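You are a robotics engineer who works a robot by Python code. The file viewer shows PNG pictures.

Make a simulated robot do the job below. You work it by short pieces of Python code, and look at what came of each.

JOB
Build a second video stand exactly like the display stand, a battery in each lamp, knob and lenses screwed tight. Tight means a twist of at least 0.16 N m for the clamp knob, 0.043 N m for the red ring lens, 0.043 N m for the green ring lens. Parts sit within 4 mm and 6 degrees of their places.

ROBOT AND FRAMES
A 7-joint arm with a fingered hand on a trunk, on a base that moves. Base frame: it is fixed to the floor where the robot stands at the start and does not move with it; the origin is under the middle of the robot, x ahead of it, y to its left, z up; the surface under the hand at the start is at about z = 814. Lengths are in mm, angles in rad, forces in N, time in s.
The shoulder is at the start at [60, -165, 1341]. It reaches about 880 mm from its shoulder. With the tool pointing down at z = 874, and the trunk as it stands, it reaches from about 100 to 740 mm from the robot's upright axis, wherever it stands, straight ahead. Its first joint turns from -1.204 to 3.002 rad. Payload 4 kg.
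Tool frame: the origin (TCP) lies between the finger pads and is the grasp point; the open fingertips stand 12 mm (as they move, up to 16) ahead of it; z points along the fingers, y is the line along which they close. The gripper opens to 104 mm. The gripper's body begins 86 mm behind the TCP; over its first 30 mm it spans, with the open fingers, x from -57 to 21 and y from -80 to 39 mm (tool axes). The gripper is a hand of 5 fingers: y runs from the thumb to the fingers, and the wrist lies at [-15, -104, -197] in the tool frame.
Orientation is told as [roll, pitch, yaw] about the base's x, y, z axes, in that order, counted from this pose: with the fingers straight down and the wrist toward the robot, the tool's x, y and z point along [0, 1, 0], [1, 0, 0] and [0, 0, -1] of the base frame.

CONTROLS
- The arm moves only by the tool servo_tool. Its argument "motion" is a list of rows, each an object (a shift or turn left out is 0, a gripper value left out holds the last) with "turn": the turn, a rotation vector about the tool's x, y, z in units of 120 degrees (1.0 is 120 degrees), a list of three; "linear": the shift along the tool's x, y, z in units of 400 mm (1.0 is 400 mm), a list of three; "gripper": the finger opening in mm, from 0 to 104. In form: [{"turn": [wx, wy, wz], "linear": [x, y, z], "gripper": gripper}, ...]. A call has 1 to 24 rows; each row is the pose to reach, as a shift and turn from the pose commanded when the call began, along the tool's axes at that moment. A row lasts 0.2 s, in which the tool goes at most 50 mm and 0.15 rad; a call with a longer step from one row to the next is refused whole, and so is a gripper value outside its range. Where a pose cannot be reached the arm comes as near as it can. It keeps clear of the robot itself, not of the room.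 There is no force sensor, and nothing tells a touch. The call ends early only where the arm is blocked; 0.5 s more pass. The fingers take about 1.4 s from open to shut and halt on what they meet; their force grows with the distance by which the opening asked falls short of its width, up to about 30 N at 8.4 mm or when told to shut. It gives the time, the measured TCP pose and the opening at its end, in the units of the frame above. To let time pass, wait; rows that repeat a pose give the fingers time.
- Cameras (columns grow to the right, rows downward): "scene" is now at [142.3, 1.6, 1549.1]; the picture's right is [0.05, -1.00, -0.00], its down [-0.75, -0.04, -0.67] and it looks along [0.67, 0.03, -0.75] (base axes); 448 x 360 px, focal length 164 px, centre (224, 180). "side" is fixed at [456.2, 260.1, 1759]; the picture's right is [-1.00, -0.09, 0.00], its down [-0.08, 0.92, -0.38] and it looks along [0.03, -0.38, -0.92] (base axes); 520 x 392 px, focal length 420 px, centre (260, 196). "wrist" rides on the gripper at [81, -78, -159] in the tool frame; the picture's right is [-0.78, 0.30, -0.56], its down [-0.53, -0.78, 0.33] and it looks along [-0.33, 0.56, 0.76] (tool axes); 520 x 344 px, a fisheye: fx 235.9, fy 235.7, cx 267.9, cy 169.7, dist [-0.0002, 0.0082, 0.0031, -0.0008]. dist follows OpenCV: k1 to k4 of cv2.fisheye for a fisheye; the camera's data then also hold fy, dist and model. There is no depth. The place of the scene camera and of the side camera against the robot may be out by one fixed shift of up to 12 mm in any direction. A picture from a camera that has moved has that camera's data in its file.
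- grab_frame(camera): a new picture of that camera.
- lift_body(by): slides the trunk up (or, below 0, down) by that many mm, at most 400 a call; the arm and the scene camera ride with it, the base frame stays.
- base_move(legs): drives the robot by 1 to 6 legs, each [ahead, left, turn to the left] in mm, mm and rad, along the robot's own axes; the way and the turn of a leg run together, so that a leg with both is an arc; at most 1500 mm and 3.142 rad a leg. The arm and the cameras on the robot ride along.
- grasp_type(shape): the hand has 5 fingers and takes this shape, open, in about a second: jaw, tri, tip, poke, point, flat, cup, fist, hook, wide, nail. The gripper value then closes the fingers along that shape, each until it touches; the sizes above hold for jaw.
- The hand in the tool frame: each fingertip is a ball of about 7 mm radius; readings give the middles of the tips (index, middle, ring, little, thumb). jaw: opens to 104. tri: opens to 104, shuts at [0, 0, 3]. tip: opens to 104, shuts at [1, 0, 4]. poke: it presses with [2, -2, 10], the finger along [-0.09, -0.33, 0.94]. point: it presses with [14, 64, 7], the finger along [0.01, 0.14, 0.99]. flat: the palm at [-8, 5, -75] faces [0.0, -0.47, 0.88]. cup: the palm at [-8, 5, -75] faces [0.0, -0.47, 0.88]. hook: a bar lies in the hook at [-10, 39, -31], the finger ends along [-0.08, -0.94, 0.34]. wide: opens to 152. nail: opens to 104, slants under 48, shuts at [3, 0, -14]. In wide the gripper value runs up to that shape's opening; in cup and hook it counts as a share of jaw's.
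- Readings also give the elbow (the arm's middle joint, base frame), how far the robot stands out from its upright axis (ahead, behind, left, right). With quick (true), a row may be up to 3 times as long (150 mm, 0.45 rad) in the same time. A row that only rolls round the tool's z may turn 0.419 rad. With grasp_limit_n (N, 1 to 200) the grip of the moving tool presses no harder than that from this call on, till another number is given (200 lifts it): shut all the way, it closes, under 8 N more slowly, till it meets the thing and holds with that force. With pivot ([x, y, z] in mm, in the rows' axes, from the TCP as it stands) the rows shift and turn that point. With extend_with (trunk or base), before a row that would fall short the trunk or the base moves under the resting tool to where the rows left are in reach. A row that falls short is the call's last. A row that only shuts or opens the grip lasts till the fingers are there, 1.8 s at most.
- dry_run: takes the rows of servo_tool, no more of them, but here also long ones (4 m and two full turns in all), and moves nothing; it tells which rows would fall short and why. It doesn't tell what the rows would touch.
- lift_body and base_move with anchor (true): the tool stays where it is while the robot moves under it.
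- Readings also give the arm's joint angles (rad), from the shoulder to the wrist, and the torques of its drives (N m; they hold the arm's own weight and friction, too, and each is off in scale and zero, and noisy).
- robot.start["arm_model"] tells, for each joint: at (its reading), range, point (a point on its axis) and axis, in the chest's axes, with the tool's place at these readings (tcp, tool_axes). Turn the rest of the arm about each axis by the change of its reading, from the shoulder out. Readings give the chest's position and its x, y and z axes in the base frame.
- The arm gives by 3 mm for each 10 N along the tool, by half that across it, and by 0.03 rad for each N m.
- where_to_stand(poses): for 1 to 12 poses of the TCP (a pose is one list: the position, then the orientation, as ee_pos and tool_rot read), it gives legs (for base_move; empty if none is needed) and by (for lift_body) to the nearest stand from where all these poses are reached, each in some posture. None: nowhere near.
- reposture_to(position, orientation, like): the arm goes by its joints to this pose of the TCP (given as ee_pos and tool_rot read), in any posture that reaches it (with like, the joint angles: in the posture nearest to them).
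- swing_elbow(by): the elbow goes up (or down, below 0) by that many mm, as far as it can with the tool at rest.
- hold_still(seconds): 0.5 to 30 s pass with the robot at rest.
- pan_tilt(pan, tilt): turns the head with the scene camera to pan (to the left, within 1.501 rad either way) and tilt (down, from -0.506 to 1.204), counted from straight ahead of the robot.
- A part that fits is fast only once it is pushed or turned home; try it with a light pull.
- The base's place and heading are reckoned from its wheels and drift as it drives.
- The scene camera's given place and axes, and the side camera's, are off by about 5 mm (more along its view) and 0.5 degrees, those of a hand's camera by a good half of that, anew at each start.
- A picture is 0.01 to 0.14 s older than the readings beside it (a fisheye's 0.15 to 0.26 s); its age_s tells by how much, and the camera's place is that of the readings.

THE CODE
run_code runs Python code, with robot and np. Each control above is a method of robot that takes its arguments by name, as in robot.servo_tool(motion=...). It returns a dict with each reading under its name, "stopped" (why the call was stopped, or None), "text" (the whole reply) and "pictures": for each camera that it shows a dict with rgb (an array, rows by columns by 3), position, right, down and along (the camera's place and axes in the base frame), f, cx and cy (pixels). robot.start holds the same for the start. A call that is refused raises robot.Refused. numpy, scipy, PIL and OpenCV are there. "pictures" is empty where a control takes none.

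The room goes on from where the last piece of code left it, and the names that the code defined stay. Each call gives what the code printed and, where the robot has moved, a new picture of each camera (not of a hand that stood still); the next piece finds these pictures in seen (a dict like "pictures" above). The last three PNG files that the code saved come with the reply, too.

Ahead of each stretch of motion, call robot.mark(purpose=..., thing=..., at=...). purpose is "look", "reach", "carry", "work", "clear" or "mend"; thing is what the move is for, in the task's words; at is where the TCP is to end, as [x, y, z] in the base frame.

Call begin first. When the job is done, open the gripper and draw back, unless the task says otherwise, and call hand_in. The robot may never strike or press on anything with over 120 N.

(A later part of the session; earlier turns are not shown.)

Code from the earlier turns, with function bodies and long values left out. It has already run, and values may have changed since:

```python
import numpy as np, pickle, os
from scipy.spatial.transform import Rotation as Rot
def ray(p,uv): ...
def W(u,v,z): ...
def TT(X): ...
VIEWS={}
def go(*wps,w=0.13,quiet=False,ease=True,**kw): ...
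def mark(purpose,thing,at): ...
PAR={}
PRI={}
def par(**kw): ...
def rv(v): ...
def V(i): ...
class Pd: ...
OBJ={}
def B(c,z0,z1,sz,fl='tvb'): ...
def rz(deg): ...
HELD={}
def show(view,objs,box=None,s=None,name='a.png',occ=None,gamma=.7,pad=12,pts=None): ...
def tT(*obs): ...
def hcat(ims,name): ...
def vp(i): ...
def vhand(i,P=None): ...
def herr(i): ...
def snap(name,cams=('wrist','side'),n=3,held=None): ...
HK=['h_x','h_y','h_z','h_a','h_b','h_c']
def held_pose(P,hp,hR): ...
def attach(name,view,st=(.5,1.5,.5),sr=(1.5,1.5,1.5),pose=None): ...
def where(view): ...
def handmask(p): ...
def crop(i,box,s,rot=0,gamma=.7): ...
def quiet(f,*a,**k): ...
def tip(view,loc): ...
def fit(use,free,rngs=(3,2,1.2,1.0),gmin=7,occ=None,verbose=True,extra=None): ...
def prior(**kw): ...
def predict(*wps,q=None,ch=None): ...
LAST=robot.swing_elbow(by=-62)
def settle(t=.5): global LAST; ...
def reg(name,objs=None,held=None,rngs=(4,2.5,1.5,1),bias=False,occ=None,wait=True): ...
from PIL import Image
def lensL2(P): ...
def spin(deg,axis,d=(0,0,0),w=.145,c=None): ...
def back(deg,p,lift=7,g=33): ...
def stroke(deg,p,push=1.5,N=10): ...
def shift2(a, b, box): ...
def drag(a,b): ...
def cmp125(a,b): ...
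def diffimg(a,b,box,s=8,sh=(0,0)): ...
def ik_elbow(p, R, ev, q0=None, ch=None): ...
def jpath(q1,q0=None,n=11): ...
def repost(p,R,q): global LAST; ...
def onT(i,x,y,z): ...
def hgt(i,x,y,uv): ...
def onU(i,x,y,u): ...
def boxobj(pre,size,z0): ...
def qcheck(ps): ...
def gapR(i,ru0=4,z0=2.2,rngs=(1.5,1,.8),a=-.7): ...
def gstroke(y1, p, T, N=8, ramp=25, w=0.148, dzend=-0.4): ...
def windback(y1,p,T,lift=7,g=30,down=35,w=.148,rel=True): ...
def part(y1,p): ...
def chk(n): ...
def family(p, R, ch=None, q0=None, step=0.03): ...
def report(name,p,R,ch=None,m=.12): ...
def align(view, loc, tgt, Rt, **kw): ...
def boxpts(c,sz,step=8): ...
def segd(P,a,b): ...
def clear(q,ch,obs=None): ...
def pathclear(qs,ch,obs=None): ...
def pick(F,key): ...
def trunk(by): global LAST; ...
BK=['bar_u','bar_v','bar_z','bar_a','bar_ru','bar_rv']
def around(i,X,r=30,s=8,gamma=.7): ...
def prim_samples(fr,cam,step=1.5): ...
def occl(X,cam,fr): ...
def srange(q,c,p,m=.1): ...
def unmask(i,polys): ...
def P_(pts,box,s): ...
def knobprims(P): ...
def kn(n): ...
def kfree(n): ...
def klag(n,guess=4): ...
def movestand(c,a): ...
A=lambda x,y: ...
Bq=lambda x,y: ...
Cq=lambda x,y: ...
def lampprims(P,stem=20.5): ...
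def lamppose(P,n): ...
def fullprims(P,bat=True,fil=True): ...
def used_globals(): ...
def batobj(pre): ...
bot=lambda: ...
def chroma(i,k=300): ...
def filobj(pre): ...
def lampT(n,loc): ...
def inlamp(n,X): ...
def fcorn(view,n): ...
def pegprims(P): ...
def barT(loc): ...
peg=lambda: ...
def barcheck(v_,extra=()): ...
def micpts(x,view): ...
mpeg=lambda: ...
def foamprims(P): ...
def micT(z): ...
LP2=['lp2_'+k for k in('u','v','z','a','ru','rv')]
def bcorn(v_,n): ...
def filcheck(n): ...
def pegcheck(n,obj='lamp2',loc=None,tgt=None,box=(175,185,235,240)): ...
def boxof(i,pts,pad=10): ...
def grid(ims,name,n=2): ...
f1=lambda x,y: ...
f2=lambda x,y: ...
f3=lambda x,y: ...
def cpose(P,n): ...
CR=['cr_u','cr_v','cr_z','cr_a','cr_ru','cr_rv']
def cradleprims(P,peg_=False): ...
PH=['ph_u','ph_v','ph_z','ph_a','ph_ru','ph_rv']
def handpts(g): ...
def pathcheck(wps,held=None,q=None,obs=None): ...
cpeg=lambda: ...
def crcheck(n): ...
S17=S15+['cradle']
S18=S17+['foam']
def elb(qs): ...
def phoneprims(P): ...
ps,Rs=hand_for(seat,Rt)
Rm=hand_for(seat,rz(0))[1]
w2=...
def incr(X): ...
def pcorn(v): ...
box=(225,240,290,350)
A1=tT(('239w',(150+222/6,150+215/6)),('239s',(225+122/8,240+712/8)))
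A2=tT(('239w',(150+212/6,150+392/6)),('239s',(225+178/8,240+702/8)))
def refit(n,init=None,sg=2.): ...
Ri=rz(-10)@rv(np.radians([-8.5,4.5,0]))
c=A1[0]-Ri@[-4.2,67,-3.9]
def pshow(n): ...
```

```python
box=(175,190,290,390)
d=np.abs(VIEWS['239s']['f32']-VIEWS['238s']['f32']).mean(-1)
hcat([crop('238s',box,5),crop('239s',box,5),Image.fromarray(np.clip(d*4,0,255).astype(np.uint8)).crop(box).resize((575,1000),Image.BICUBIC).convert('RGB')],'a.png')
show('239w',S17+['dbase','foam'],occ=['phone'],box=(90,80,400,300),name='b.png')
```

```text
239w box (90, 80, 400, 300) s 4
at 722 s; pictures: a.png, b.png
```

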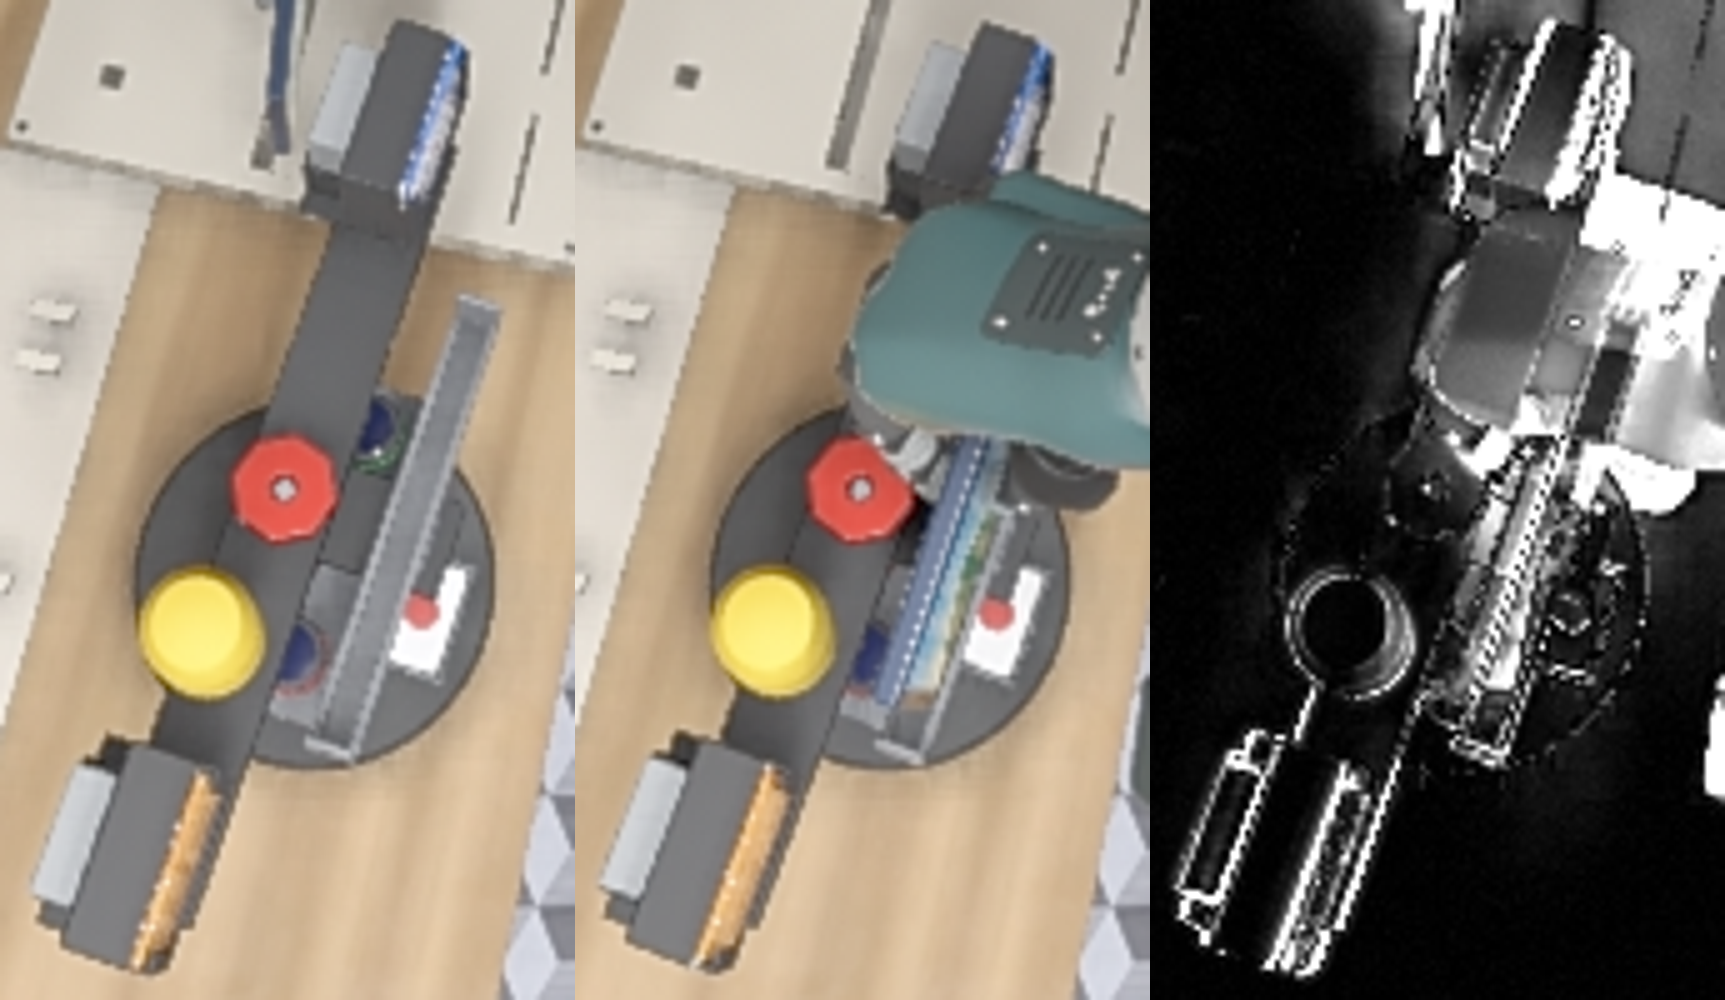

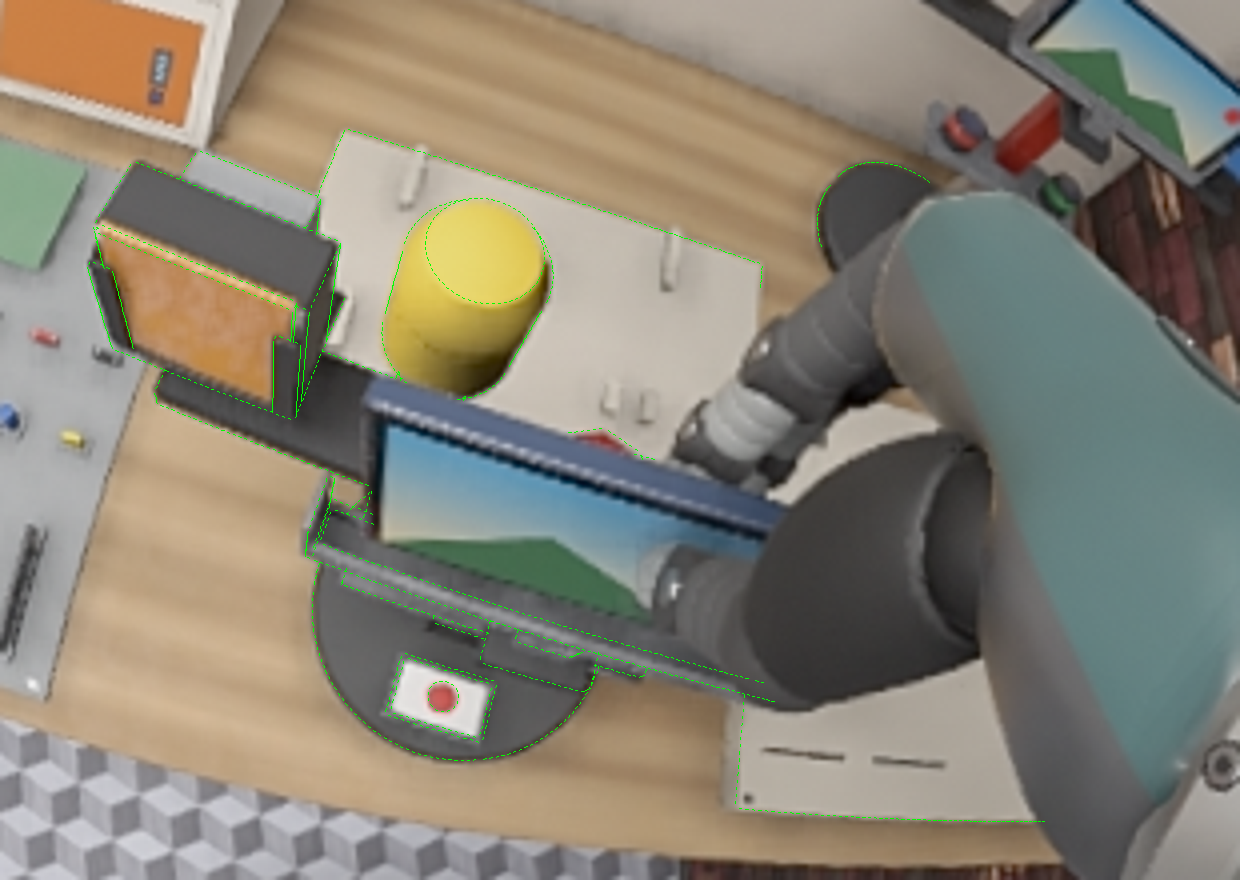

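```python
print(S17)
STAND=[n for n in S18 if n not in('t1','t2','dbase')]
OBJ0={n:OBJ[n] for n in STAND}
par(g_u=(0,2),g_v=(0,2),g_a=(-1.3,2))
GC=np.array([489.3,203.8,0])
def wrapG(f):
    def h(P):
        o,R_,L=f(P); Q=rz(P.g_a); return GC+Q@(np.array(o,float)-GC)+[P.g_u,P.g_v,0],Q@R_,L
    return h
for n in STAND: OBJ[n]=wrapG(OBJ0[n])
GK=['g_u','g_v','g_a']
for k in vp('239w'): PAR[k]=0.
fit({'239s':STAND,'239w':S18+['dbase']},GK+list(vp('239w')),rngs=(2.5,1.5,1,1),occ=['phone'])
def incr(X): o,R_=OBJ['cradle'](Pd(PAR))[:2]; return R_.T@(np.array(X)-o)
def partcheck(obj,keys,views,occ):
    old={k:PAR[k] for k in keys}; oldp={k:PRI[k] for k in keys}
    for k in keys: prior(**{k:(PAR[k],1.5)})
    s=quiet(fit,{v:[obj] for v in views},keys,rngs=(2,1.2,1),occ=occ); print(obj,{k:round(PAR[k]-old[k],2) for k in keys},s.splitlines()[-1]); PAR.update(old); PRI.update(oldp)
LP1=[k.replace('lp2','lp1') for k in LP2]
for obj,keys in[('cradle',CR),('lamp1',LP1),('lamp2',LP2),('bar',BK)]: partcheck(obj,keys,['239s','239w'],S18+['phone'])
```

```text
['base', 'remote', 'shelf', 'lensL', 'lensRt', 'bar', 'redH', 'knob', 't2', 'lamp1', 't1', 'mic', 'lamp2', 'cradle']
g_u=-0.51(0.05) g_v=-0.52(0.06) g_a=-1.30(0.03) 239wtx=-0.10(0.17) 239wty=-0.44(0.15) 239wtz=-0.52(0.17) 239wrx=0.07(0.02) 239wry=-0.01(0.03) 239wrz=-0.11(0.03)
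{'239s': (1210, 0.26), '239w': (1310, 0.18)}
cradle {'cr_u': 0.08, 'cr_v': -0.02, 'cr_z': 0.29, 'cr_a': -0.41, 'cr_ru': -0.92, 'cr_rv': -0.61} {'239s': (136, 0.13), '239w': (238, 0.19)}
lamp1 {'lp1_u': -0.04, 'lp1_v': -0.02, 'lp1_z': 0.11, 'lp1_a': -0.12, 'lp1_ru': -0.1, 'lp1_rv': 0.19} {'239s': (331, 0.21), '239w': (408, 0.17)}
lamp2 {'lp2_u': 0.09, 'lp2_v': 0.47, 'lp2_z': -0.94, 'lp2_a': -0.08, 'lp2_ru': -0.22, 'lp2_rv': -0.24} {'239s': (264, 0.23)}
bar {'bar_u': 0.07, 'bar_v': 0.45, 'bar_z': 0.3, 'bar_a': -0.05, 'bar_ru': -0.06, 'bar_rv': 0.59} {'239s': (133, 0.27), '239w': (86, 0.13)}
at 722 s; pictures: none, as the robot has not moved
```

```python
def onface(i,x,y,n):
    o,R_=cpose(Pd(PAR),n); c=V(i); p=R_.T@(TT(c['position'])-o); d=R_.T@TT(ray(c,(x,y))); t=(-PAR['ph_T']/2-p[0])/d[0]; return (p+d*t)[1:].round(2)
f=lambda x,y:(338+x/4,14+y/4)
M=[onface('132w',*f(*p),'dp') for p in[(108,219),(287,261),(283,376),(367,430),(354,566)]]; print(M)
par(m0y=(M[0][0],1),m0z=(M[0][1],.01),m1y=(M[1][0],1),m1z=(M[1][1],1),m2y=(M[2][0],1),m2z=(M[2][1],1))
def lineobj(pre,j,ext=0.):
    def h(P):
        o,R_=cpose(P,pre); a=np.array([getattr(P,'m%dy'%j),getattr(P,'m%dz'%j)]); b=np.array([getattr(P,'m%dy'%(j+1)),getattr(P,'m%dz'%(j+1))])
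        d=(a-b); L=np.linalg.norm(d); d/=L; m=(a+b)/2; Q=np.array([[1,0,0],[0,d[0],-d[1]],[0,d[1],d[0]]])
        return o+R_@[-P.ph_T/2-.06,m[0],m[1]],R_@Q,[B((0,0),-.02,0,(.02,L-3),'tsn')]
    return h
for j in(0,1): OBJ['dm%d'%j]=lineobj('dp',j); OBJ['pm%d'%j]=lineobj('ph',j)
fit({i:['dm0','dm1'] for i in['132w','191w','160w']},['m0y','m1y','m1z','m2y','m2z'],rngs=(1.5,1,1))
show('132w',['dphone','dm0','dm1'],name='c.png',s=6)
# calibrate on the tray pictures, where the phone stood upright
keep={k:PAR[k] for k in PH}; HELD.clear()
par(ph_u=(560.26,.5),ph_v=(-42.8,.5),ph_z=(871.8,.3),ph_a=(.2,.1),ph_ru=(0,.02),ph_rv=(0,.3))
OBJ['trayocc']=lambda P:((557,-43,P.t1_z),np.eye(3),[B((0,0),-25,0,(200,200),'')])
_pp=phoneprims
PO=['phone','pm0','pm1']
fit({i:PO for i in['235w','236w','224w','227w','234s']},['ph_u','ph_v','ph_z','ph_rv'],rngs=(1.5,1,1),occ=['trayocc'])
hcat([show('236w',PO,box=(170,150,290,235),s=7,name=None,occ=['trayocc']),show('224w',PO,box=(190,105,290,190),s=7,name=None,occ=['trayocc'])],'a.png')
tr={k:PAR[k] for k in PH}; PAR.update(keep)
```

```text
[array([ 63.31, -62.85]), array([ 28.8 , -31.39]), array([  2.43, -50.24]), array([-23.52, -38.12]), array([-62.7 , -62.76])]
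m0y=63.78(0.26) m1y=29.16(0.16) m1z=-31.20(0.12) m2y=2.54(0.77) m2z=-50.51(0.59)
{'132w': (47, 0.15), '191w': (46, 0.05), '160w': (31, 0.17)}
132w box (341, 13, 487, 174) s 6
ph_u=560.40(0.11) ph_v=-42.77(0.06) ph_z=871.88(0.19) ph_rv=-0.10(0.12)
{'235w': (207, 0.21), '236w': (209, 0.13), '224w': (110, 0.45), '227w': (174, 0.29), '234s': (142, 0.13)}
236w box (170, 150, 290, 235) s 7
224w box (190, 105, 290, 190) s 7
at 722 s; pictures: c.png, a.png
```

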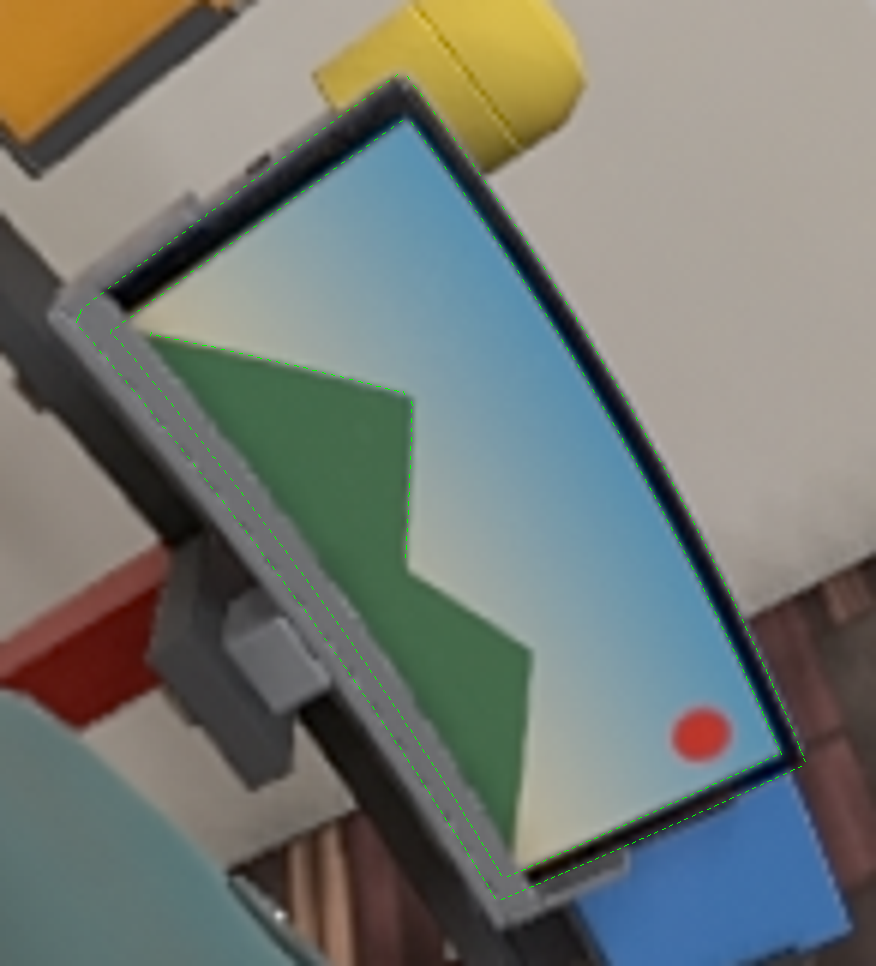

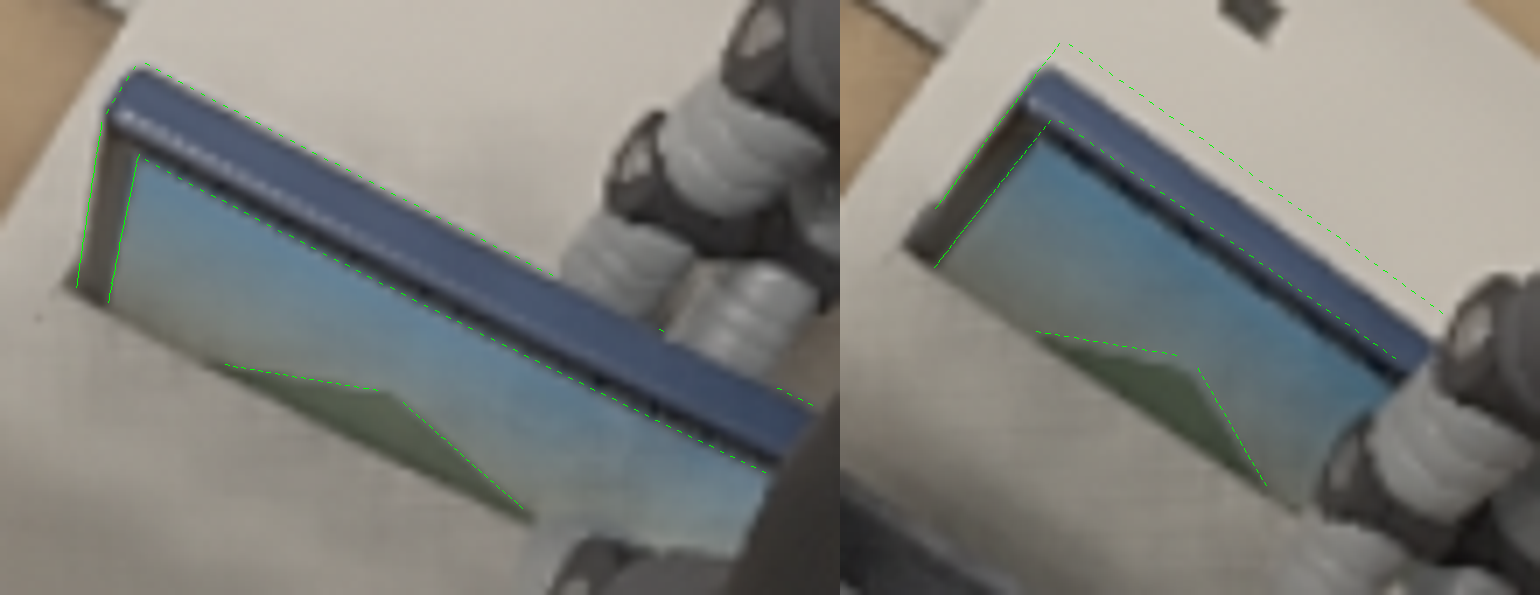

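```python
def sidemask(i,y0):
    m=handmask(VIEWS[i]); m=m.copy(); m[:int(y0),:]=1; VIEWS[i]['_mask']=m
def refit(n,init=None,sg=2.,y0=280,rr=(2.5,1.5,1,1)):
    HELD.clear()
    if init is not None: par(**{k:(x,sg) for k,x in zip(PH,init)})
    for c in 'ws': VIEWS[n+c]['held']=None
    sidemask(n+'s',y0); k_=chroma(n+'w')
    fit({n+'w':PO,k_:['pm0','pm1'],n+'s':['phone']},PH,rngs=rr,occ=['cradle'])
    attach('phone',n+'w'); HELD.clear(); pcorn(n+'w')
def pshow(n):
    box=(150,150,290,260); hcat([crop(n+'w',box,6,gamma=.7),show(n+'w',PO+['cradle'],box=box,s=6,name=None,gamma=.7)],'a.png')
    box=(225,285,275,350); hcat([crop(n+'s',box,12,gamma=.7),show(n+'s',['phone','cradle'],box=box,s=12,name=None,gamma=.7)],'b.png')
refit('239',(448.7,206.5,1146,-7.5,-6,4),3); pshow('239')
```

```text
ph_u=449.45(0.23) ph_v=205.67(0.28) ph_z=1148.71(0.51) ph_a=-6.67(0.23) ph_ru=-6.80(0.35) ph_rv=4.27(0.15)
{'239w': (307, 0.33), '239wk': (45, 0.4), '239s': (169, 0.25)}
in hand [  1.61   0.6  -18.6 ]
bottom corners in cradle frame [array([-0.97, 60.61, 45.46]), array([ -0.03, -81.92,  63.1 ])] top [  5.22  -1.93 124.51]
239w box (150, 150, 290, 260) s 6
239s box (225, 285, 275, 350) s 12
at 722 s; pictures: a.png, b.png
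```

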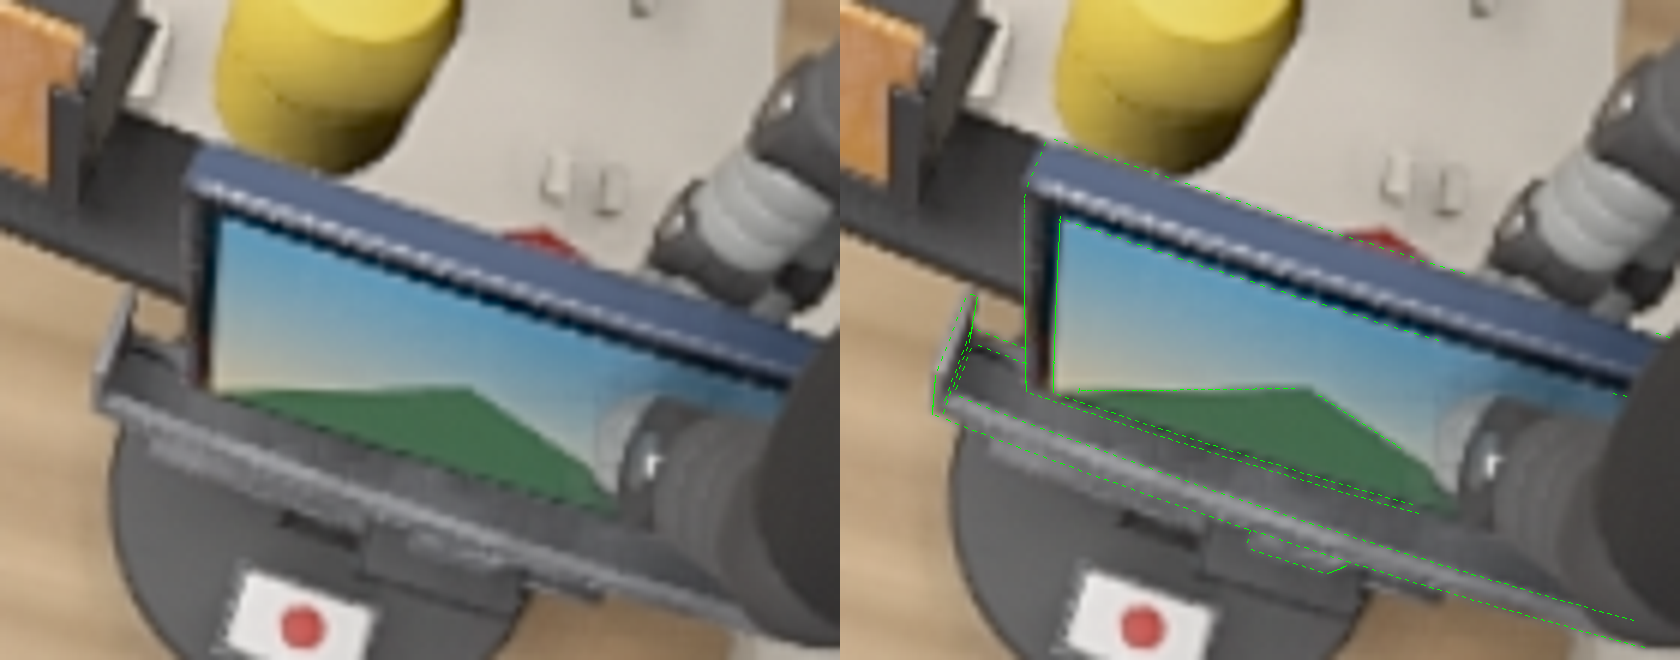

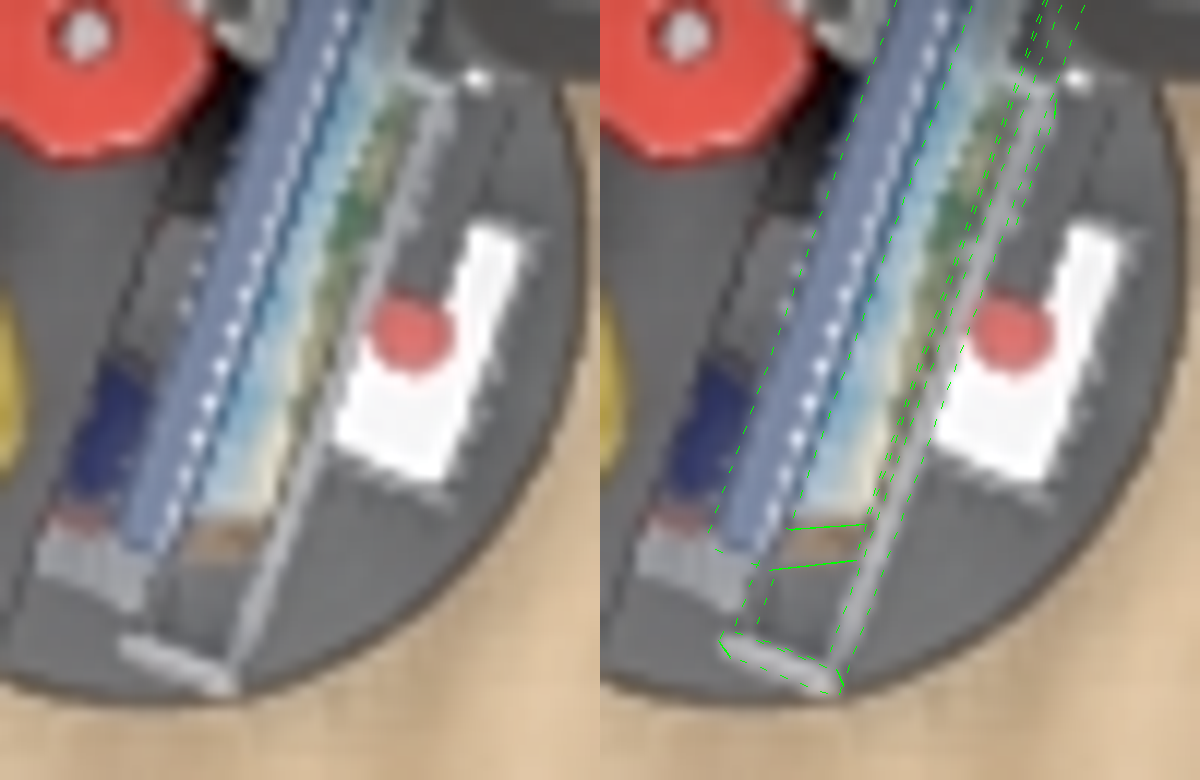

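```python
def crT(loc): o,R_=OBJ['cradle'](Pd(PAR))[:2]; return o+R_@np.array(loc,float)
Rt=rz(PAR['cr_a']+PAR['g_a']); pb=lambda:(0,0,-PAR['ph_H'])
d=align('239w',pb(),crT((0,0,49)),Rt,v=4); print(TT(d['p']),TT(d['R'][:,2])); qs=predict(d)
mark('mend','phone',d['p']); go(d,w=.05)
def phcheck(n,y0=280):
    last=phcheck.last
    o,R_=held_pose(PAR,*vhand(last)); HELD.clear()
    settle(); snap(n); i=n+'w'
    for it in range(2):
        o,R_=held_pose(PAR,*vhand(i)); a=Rot.from_matrix(R_).as_euler('ZYX',degrees=True)
        par(**{k:(x,1.5) for k,x in zip(PH,(*o,a[0],a[2],a[1]))})
        s=quiet(fit,{i:S18+['dbase']},vp(i),rngs=(4,2.5,1.5,1) if it==0 else (1.5,1),occ=['phone'])
    h,R=vhand(i); print(n,'hand',TT(h),'err',*herr(i),s.splitlines()[-1],'open',LAST['opening'],'tq',LAST['joint torques'],LAST['fingertips'])
    refit(n,y0=y0); phcheck.last=i; pshow(n)
phcheck.last='239w'; phcheck('240')
```

```text
shift [ 1.79 10.54 -5.22] rot [ 6.26 -5.03 -0.08]
[ 445.48  213.5  1124.85] [ 0.12  0.27 -0.95]
end q [ 0.23  0.23 -0.5   2.31 -0.08 -1.77  1.  ] elbow [ 166.76  -12.21 1088.12] min elbow v -12.0 min wrist v 172.0 limit margins [1.39 0.61 2.06 0.2  2.78 0.15 2.01]
t 723.5 T [ 445.3   212.96 1125.06] err [-0.19 -0.54  0.21] [ 0.21  0.08 -0.  ] ee-err [0.43 0.3  0.45] open 3.5 tq [10.19, -0.72, 1.75, 5.6, -0.48, 0.98, 0.11] 
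240 hand [ 445.97  212.7  1125.16] err [ 0.49 -0.8   0.31] [0.17 0.15 0.19] {'240w': (1131, 0.19)} open 3.5 tq [10.54, -0.13, 1.26, 5.25, -0.4, 0.88, 0.05] [[3.2, 7.0, 4.1], [-13.0, 8.4, 3.4], [-25.1, -3.8, -65.7], [-37.2, -6.2, -70.5], [-5.8, -11.3, 2.0]]
ph_u=445.31(0.24) ph_v=209.42(0.25) ph_z=1142.64(0.44) ph_a=-6.72(0.22) ph_ru=-0.54(0.35) ph_rv=0.80(0.15)
{'240w': (264, 0.36), '240wk': (17, 0.21), '240s': (185, 0.35)}
in hand [  1.94   1.03 -17.66]
bottom corners in cradle frame [array([-0.87, 72.09, 46.48]), array([ -0.79, -71.52,  48.48])] top [  0.62   1.28 118.46]
240w box (150, 150, 290, 260) s 6
240s box (225, 285, 275, 350) s 12
at 724 s; pictures: scene, wrist, side, a.png, b.png
```

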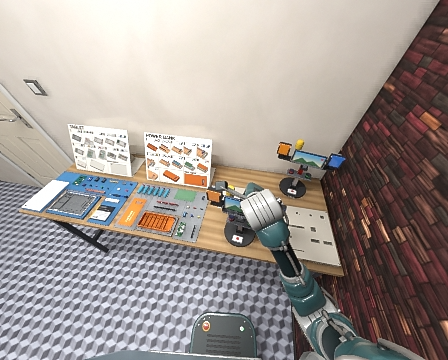

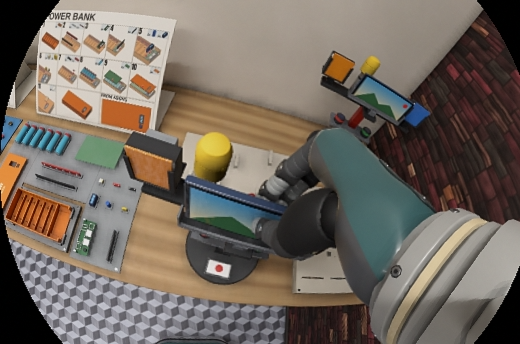

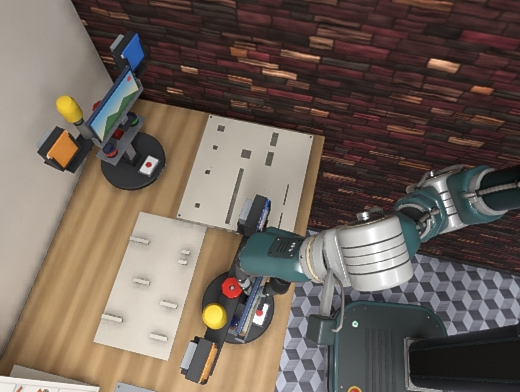

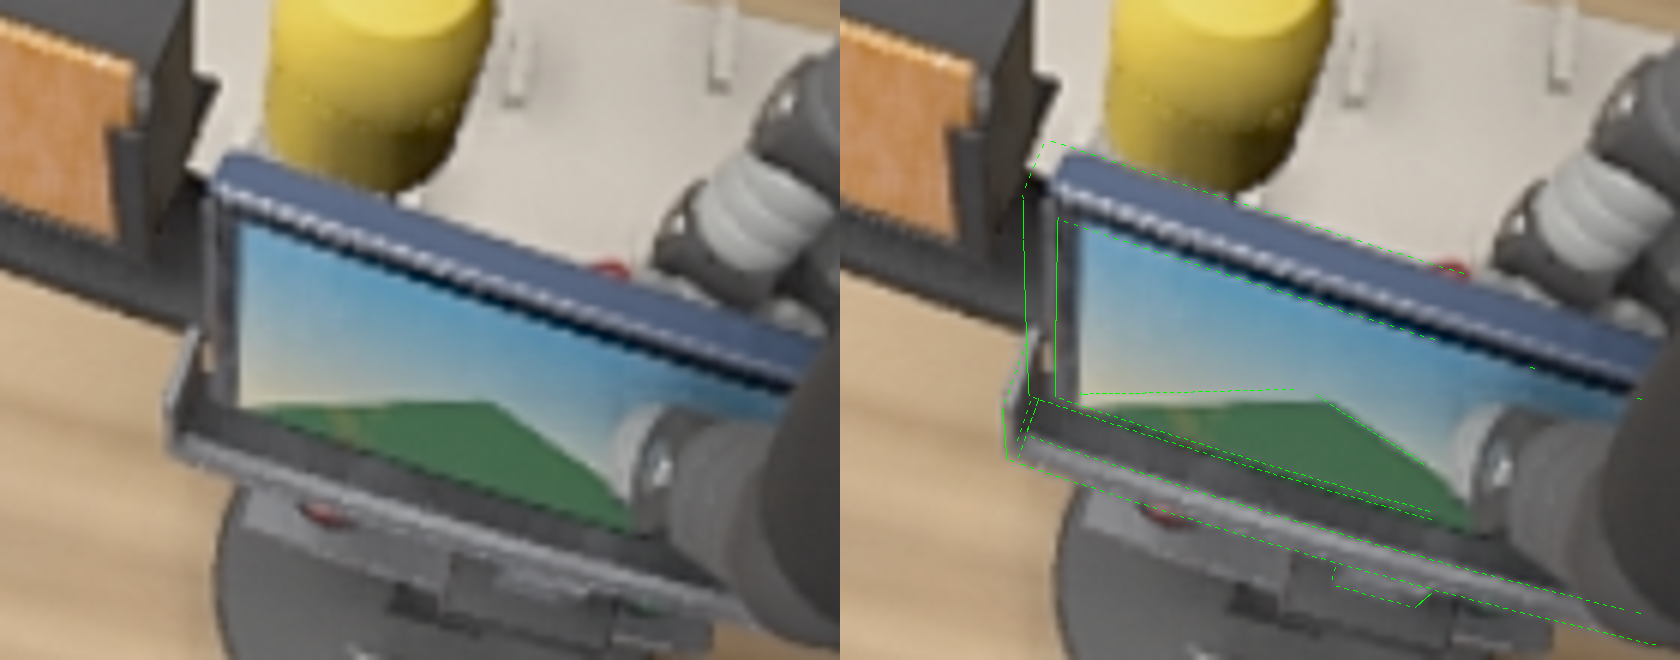

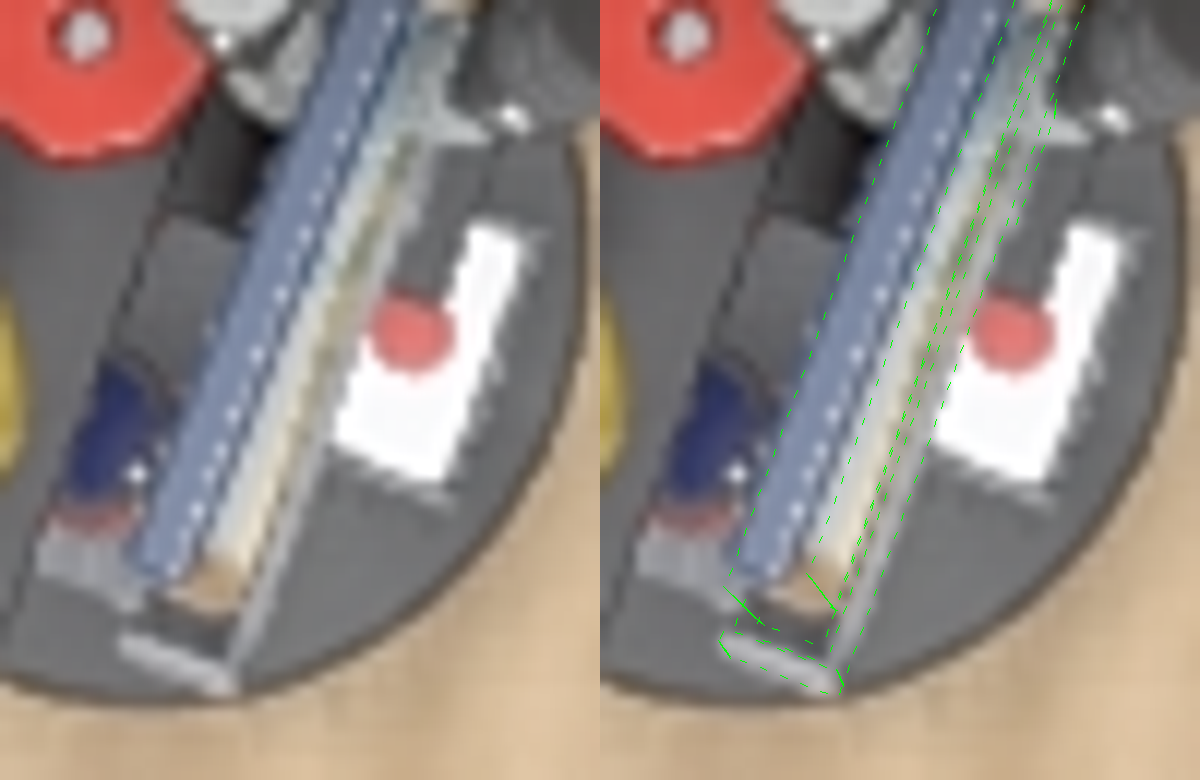

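```python
refit('240',(445.2,206,1142,-6.7,-0.8,0.8),2); pshow('240')
```

```text
ph_u=444.34(0.23) ph_v=206.88(0.20) ph_z=1142.50(0.41) ph_a=-8.56(0.21) ph_ru=-2.05(0.27) ph_rv=1.93(0.16)
{'240w': (311, 0.32), '240wk': (44, 0.35), '240s': (197, 0.23)}
in hand [ -0.68   0.71 -18.34]
bottom corners in cradle frame [array([-0.75, 67.58, 44.55]), array([ -5.19, -75.85,  50.35])] top [ -0.04  -1.36 118.33]
240w box (150, 150, 290, 260) s 6
240s box (225, 285, 275, 350) s 12
at 724 s; pictures: a.png, b.png
```

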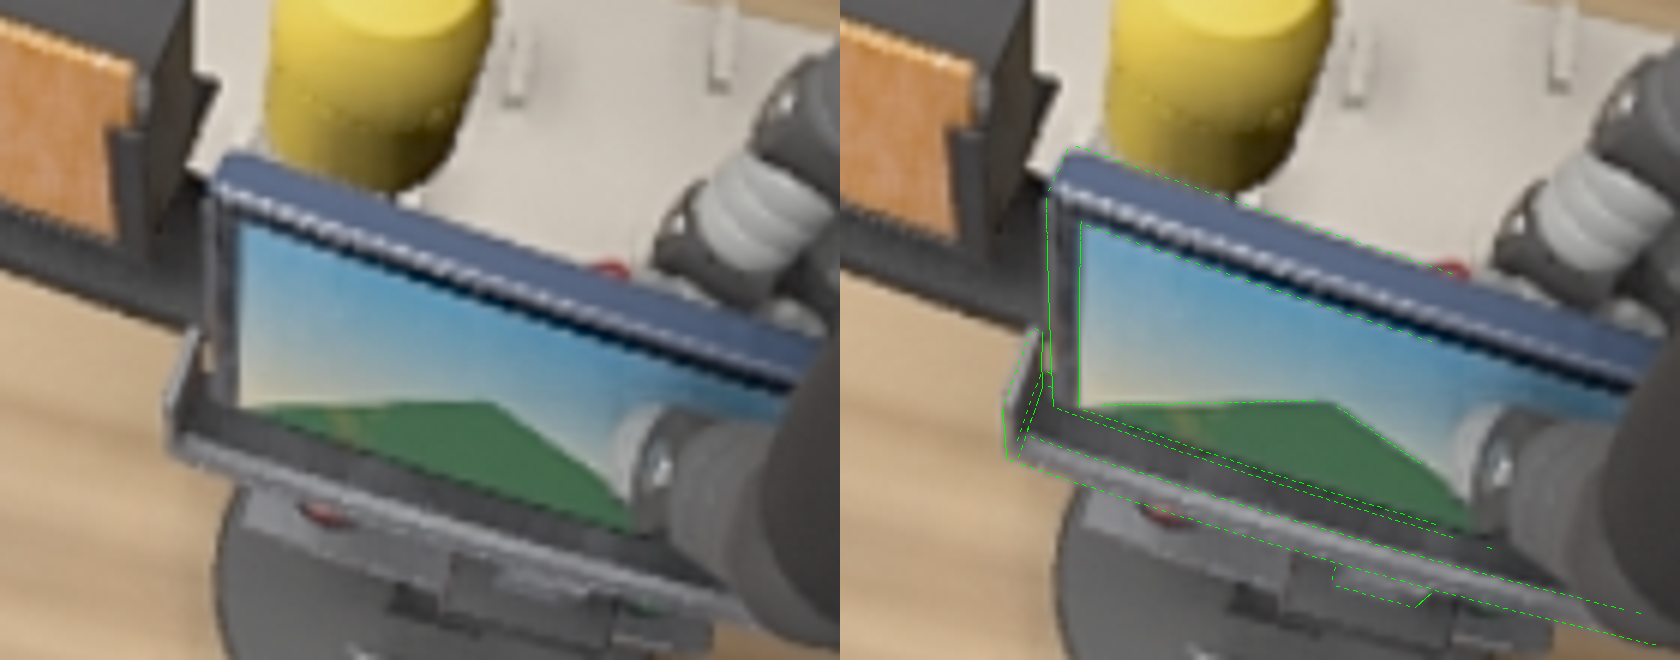

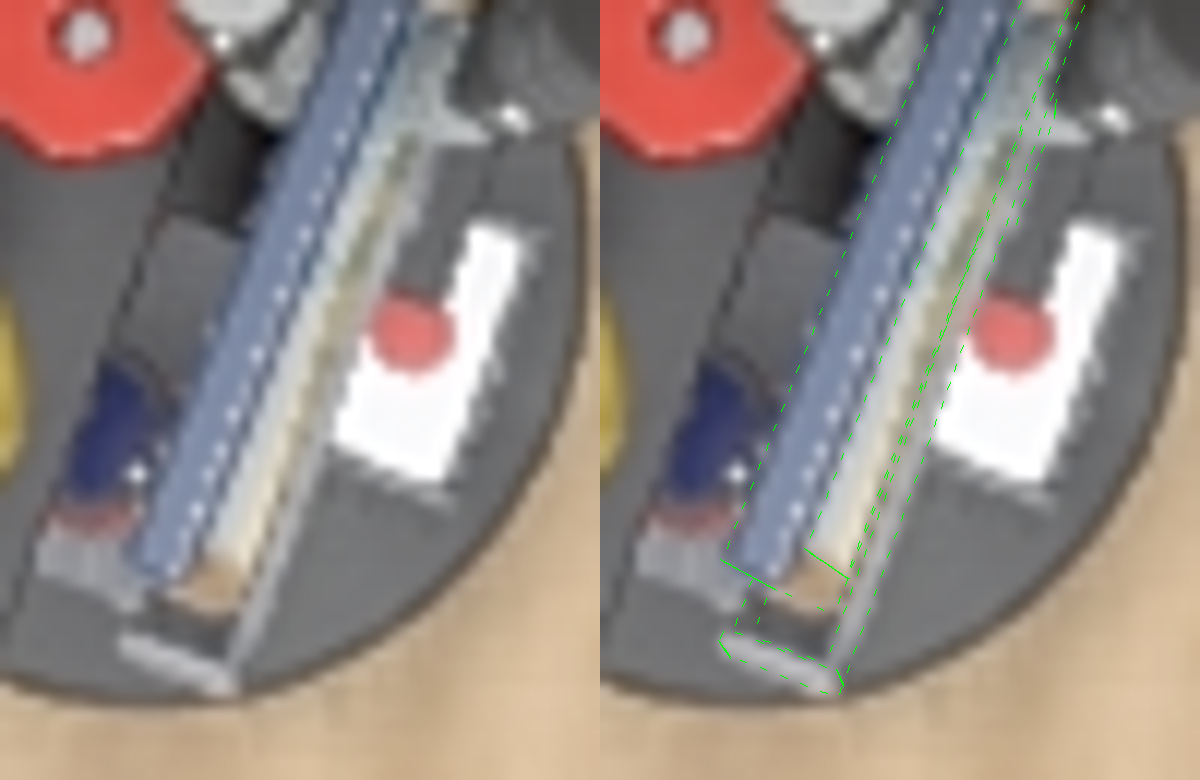

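```python
d=align('240w',pb(),crT((0,0,47.5)),Rt,v=3); qs=predict(d)
mark('carry','phone',d['p']-W(0,0,30)); go(d,w=.04)
phcheck.last='240w'; phcheck('241')
```

```text
shift [3.44 3.76 0.09] rot [ 1.77 -2.18  1.82]
end q [ 0.21  0.25 -0.48  2.33 -0.06 -1.7   0.99] elbow [ 158.51  -19.2  1084.8 ] min elbow v -19.0 min wrist v 165.0 limit margins [1.36 0.65 2.08 0.19 2.8  0.31 2.01]
t 724.7 T [ 446.06  215.03 1124.9 ] err [-0.58 -0.67 -0.38] [ 0.04  0.06 -0.07] ee-err [ 0.02 -0.79 -0.89] open 3.5 tq [9.91, -0.26, 1.68, 5.55, -0.31, 1.05, 0.04] 
241 hand [ 447.12  215.43 1125.09] err [ 0.48 -0.27 -0.2 ] [-0.    0.08  0.09] {'241w': (1119, 0.19)} open 3.5 tq [10.07, -0.54, 1.58, 5.7, -0.37, 0.95, 0.08] [[3.2, 7.0, 4.1], [-13.0, 8.4, 3.4], [-25.1, -3.8, -65.7], [-37.2, -6.2, -70.5], [-5.8, -11.3, 2.0]]
ph_u=445.19(0.23) ph_v=208.83(0.19) ph_z=1142.11(0.36) ph_a=-6.38(0.20) ph_ru=-0.08(0.27) ph_rv=0.01(0.16)
{'241w': (301, 0.35), '241wk': (44, 0.26), '241s': (197, 0.3)}
in hand [ -0.88   0.94 -18.31]
bottom corners in cradle frame [array([-0.35, 72.08, 46.51]), array([  0.55, -71.54,  47.34])] top [  0.58   0.68 117.92]
241w box (150, 150, 290, 260) s 6
241s box (225, 285, 275, 350) s 12
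at 725 s; pictures: scene, wrist, side, a.png, b.png
```

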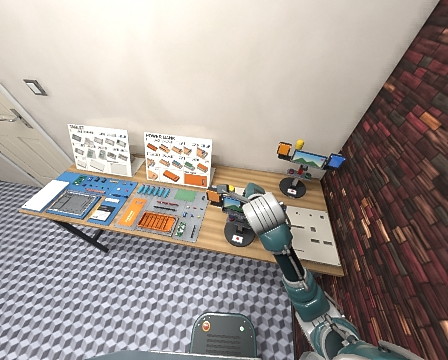

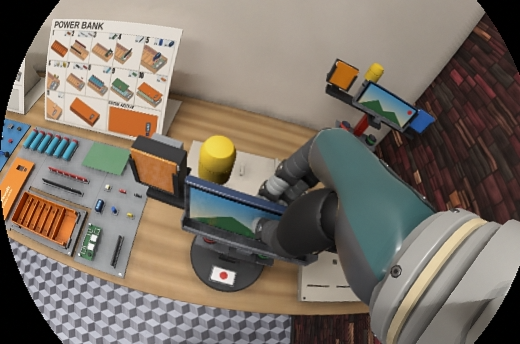

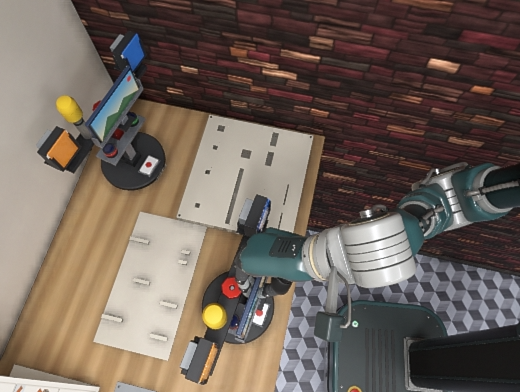

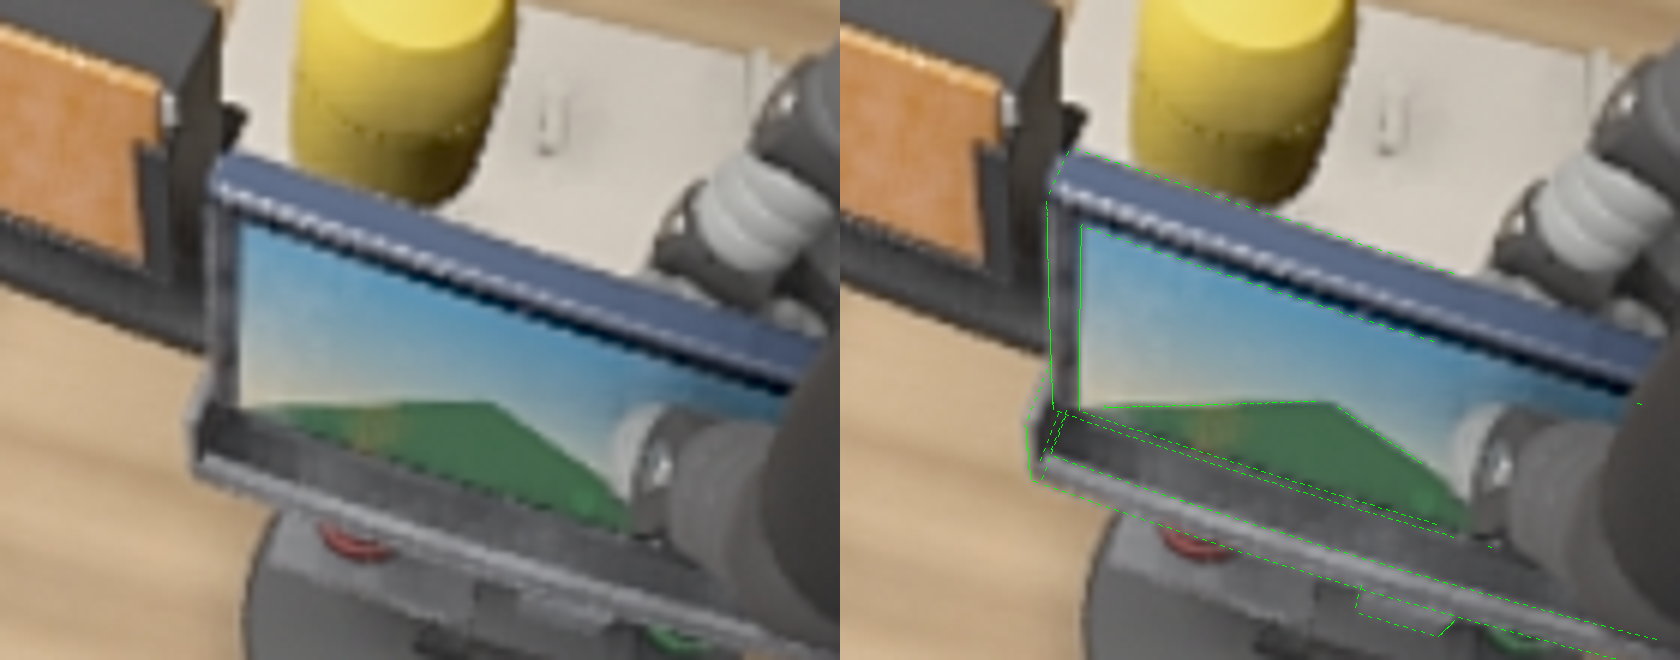

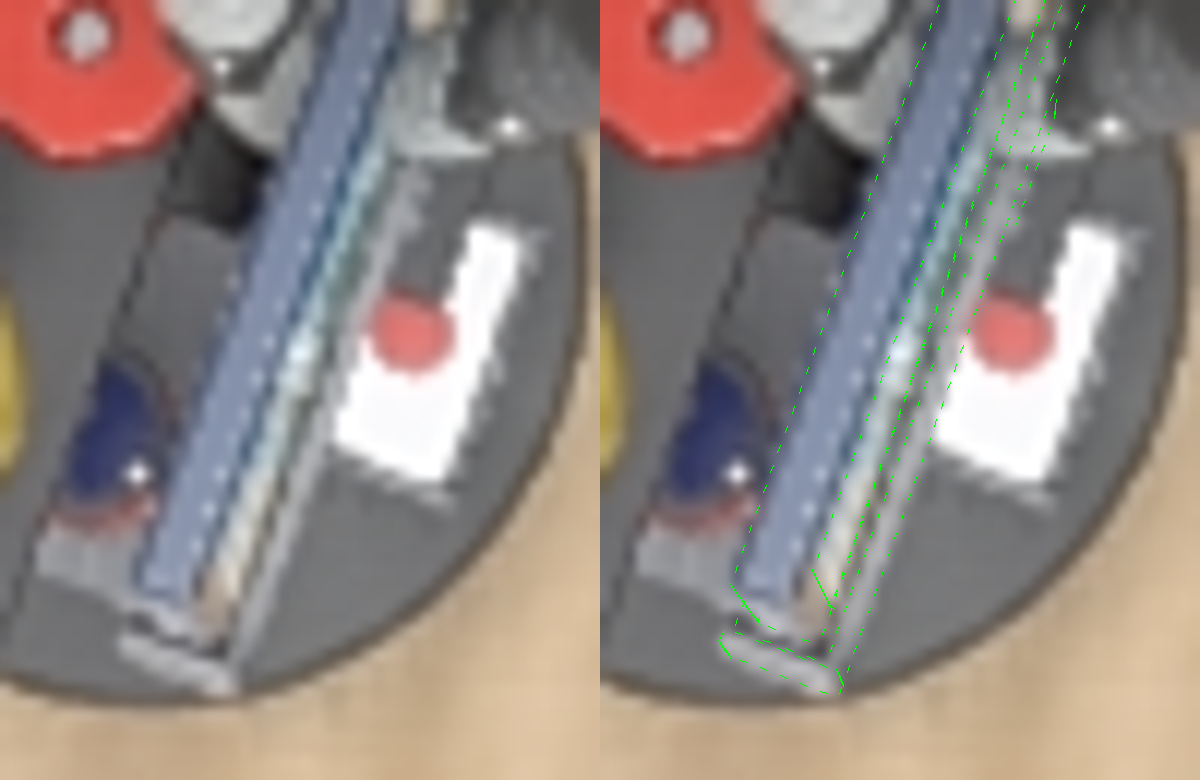

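```python
d=align('241w',pb(),crT((0,0,27.4)),Rt,v=5); go(d)
phcheck('242')
box=(270,225,335,285); hcat([crop('242w',box,12,gamma=.6),show('242w',PO+['cradle'],box=box,s=12,name=None,gamma=.6)],'c.png')
```

```text
shift [  0.01  -0.18 -19.53] rot [ 0.07 -0.02 -0.36]
t 726.3 T [ 447.29  215.78 1106.26] err [0.62 0.34 0.5 ] [ 0.12  0.02 -0.12] ee-err [ 0.25 -0.19 -0.37] open 3.5 tq [9.48, -0.24, 1.2, 5.76, -0.51, 0.98, 0.1] 
242 hand [ 446.91  214.82 1105.49] err [ 0.24 -0.62 -0.27] [0.02 0.08 0.04] {'242w': (1268, 0.23)} open 3.5 tq [9.9, -0.56, 1.33, 5.97, -0.41, 0.92, 0.07] [[3.2, 7.0, 4.1], [-13.0, 8.4, 3.4], [-25.1, -3.8, -65.7], [-37.2, -6.2, -70.5], [-5.8, -11.3, 2.0]]
ph_u=444.79(0.22) ph_v=208.41(0.18) ph_z=1122.15(0.35) ph_a=-6.86(0.18) ph_ru=-0.15(0.24) ph_rv=-0.44(0.15)
{'242w': (264, 0.17), '242wk': (43, 0.41), '242s': (192, 0.18)}
in hand [ -0.84   0.73 -17.94]
bottom corners in cradle frame [array([ 0.32, 71.43, 26.47]), array([  0.04, -72.19,  27.48])] top [ 0.09  0.12 97.97]
242w box (150, 150, 290, 260) s 6
242s box (225, 285, 275, 350) s 12
242w box (270, 225, 335, 285) s 12
at 727 s; pictures: scene, wrist, side, a.png, b.png, c.png
```

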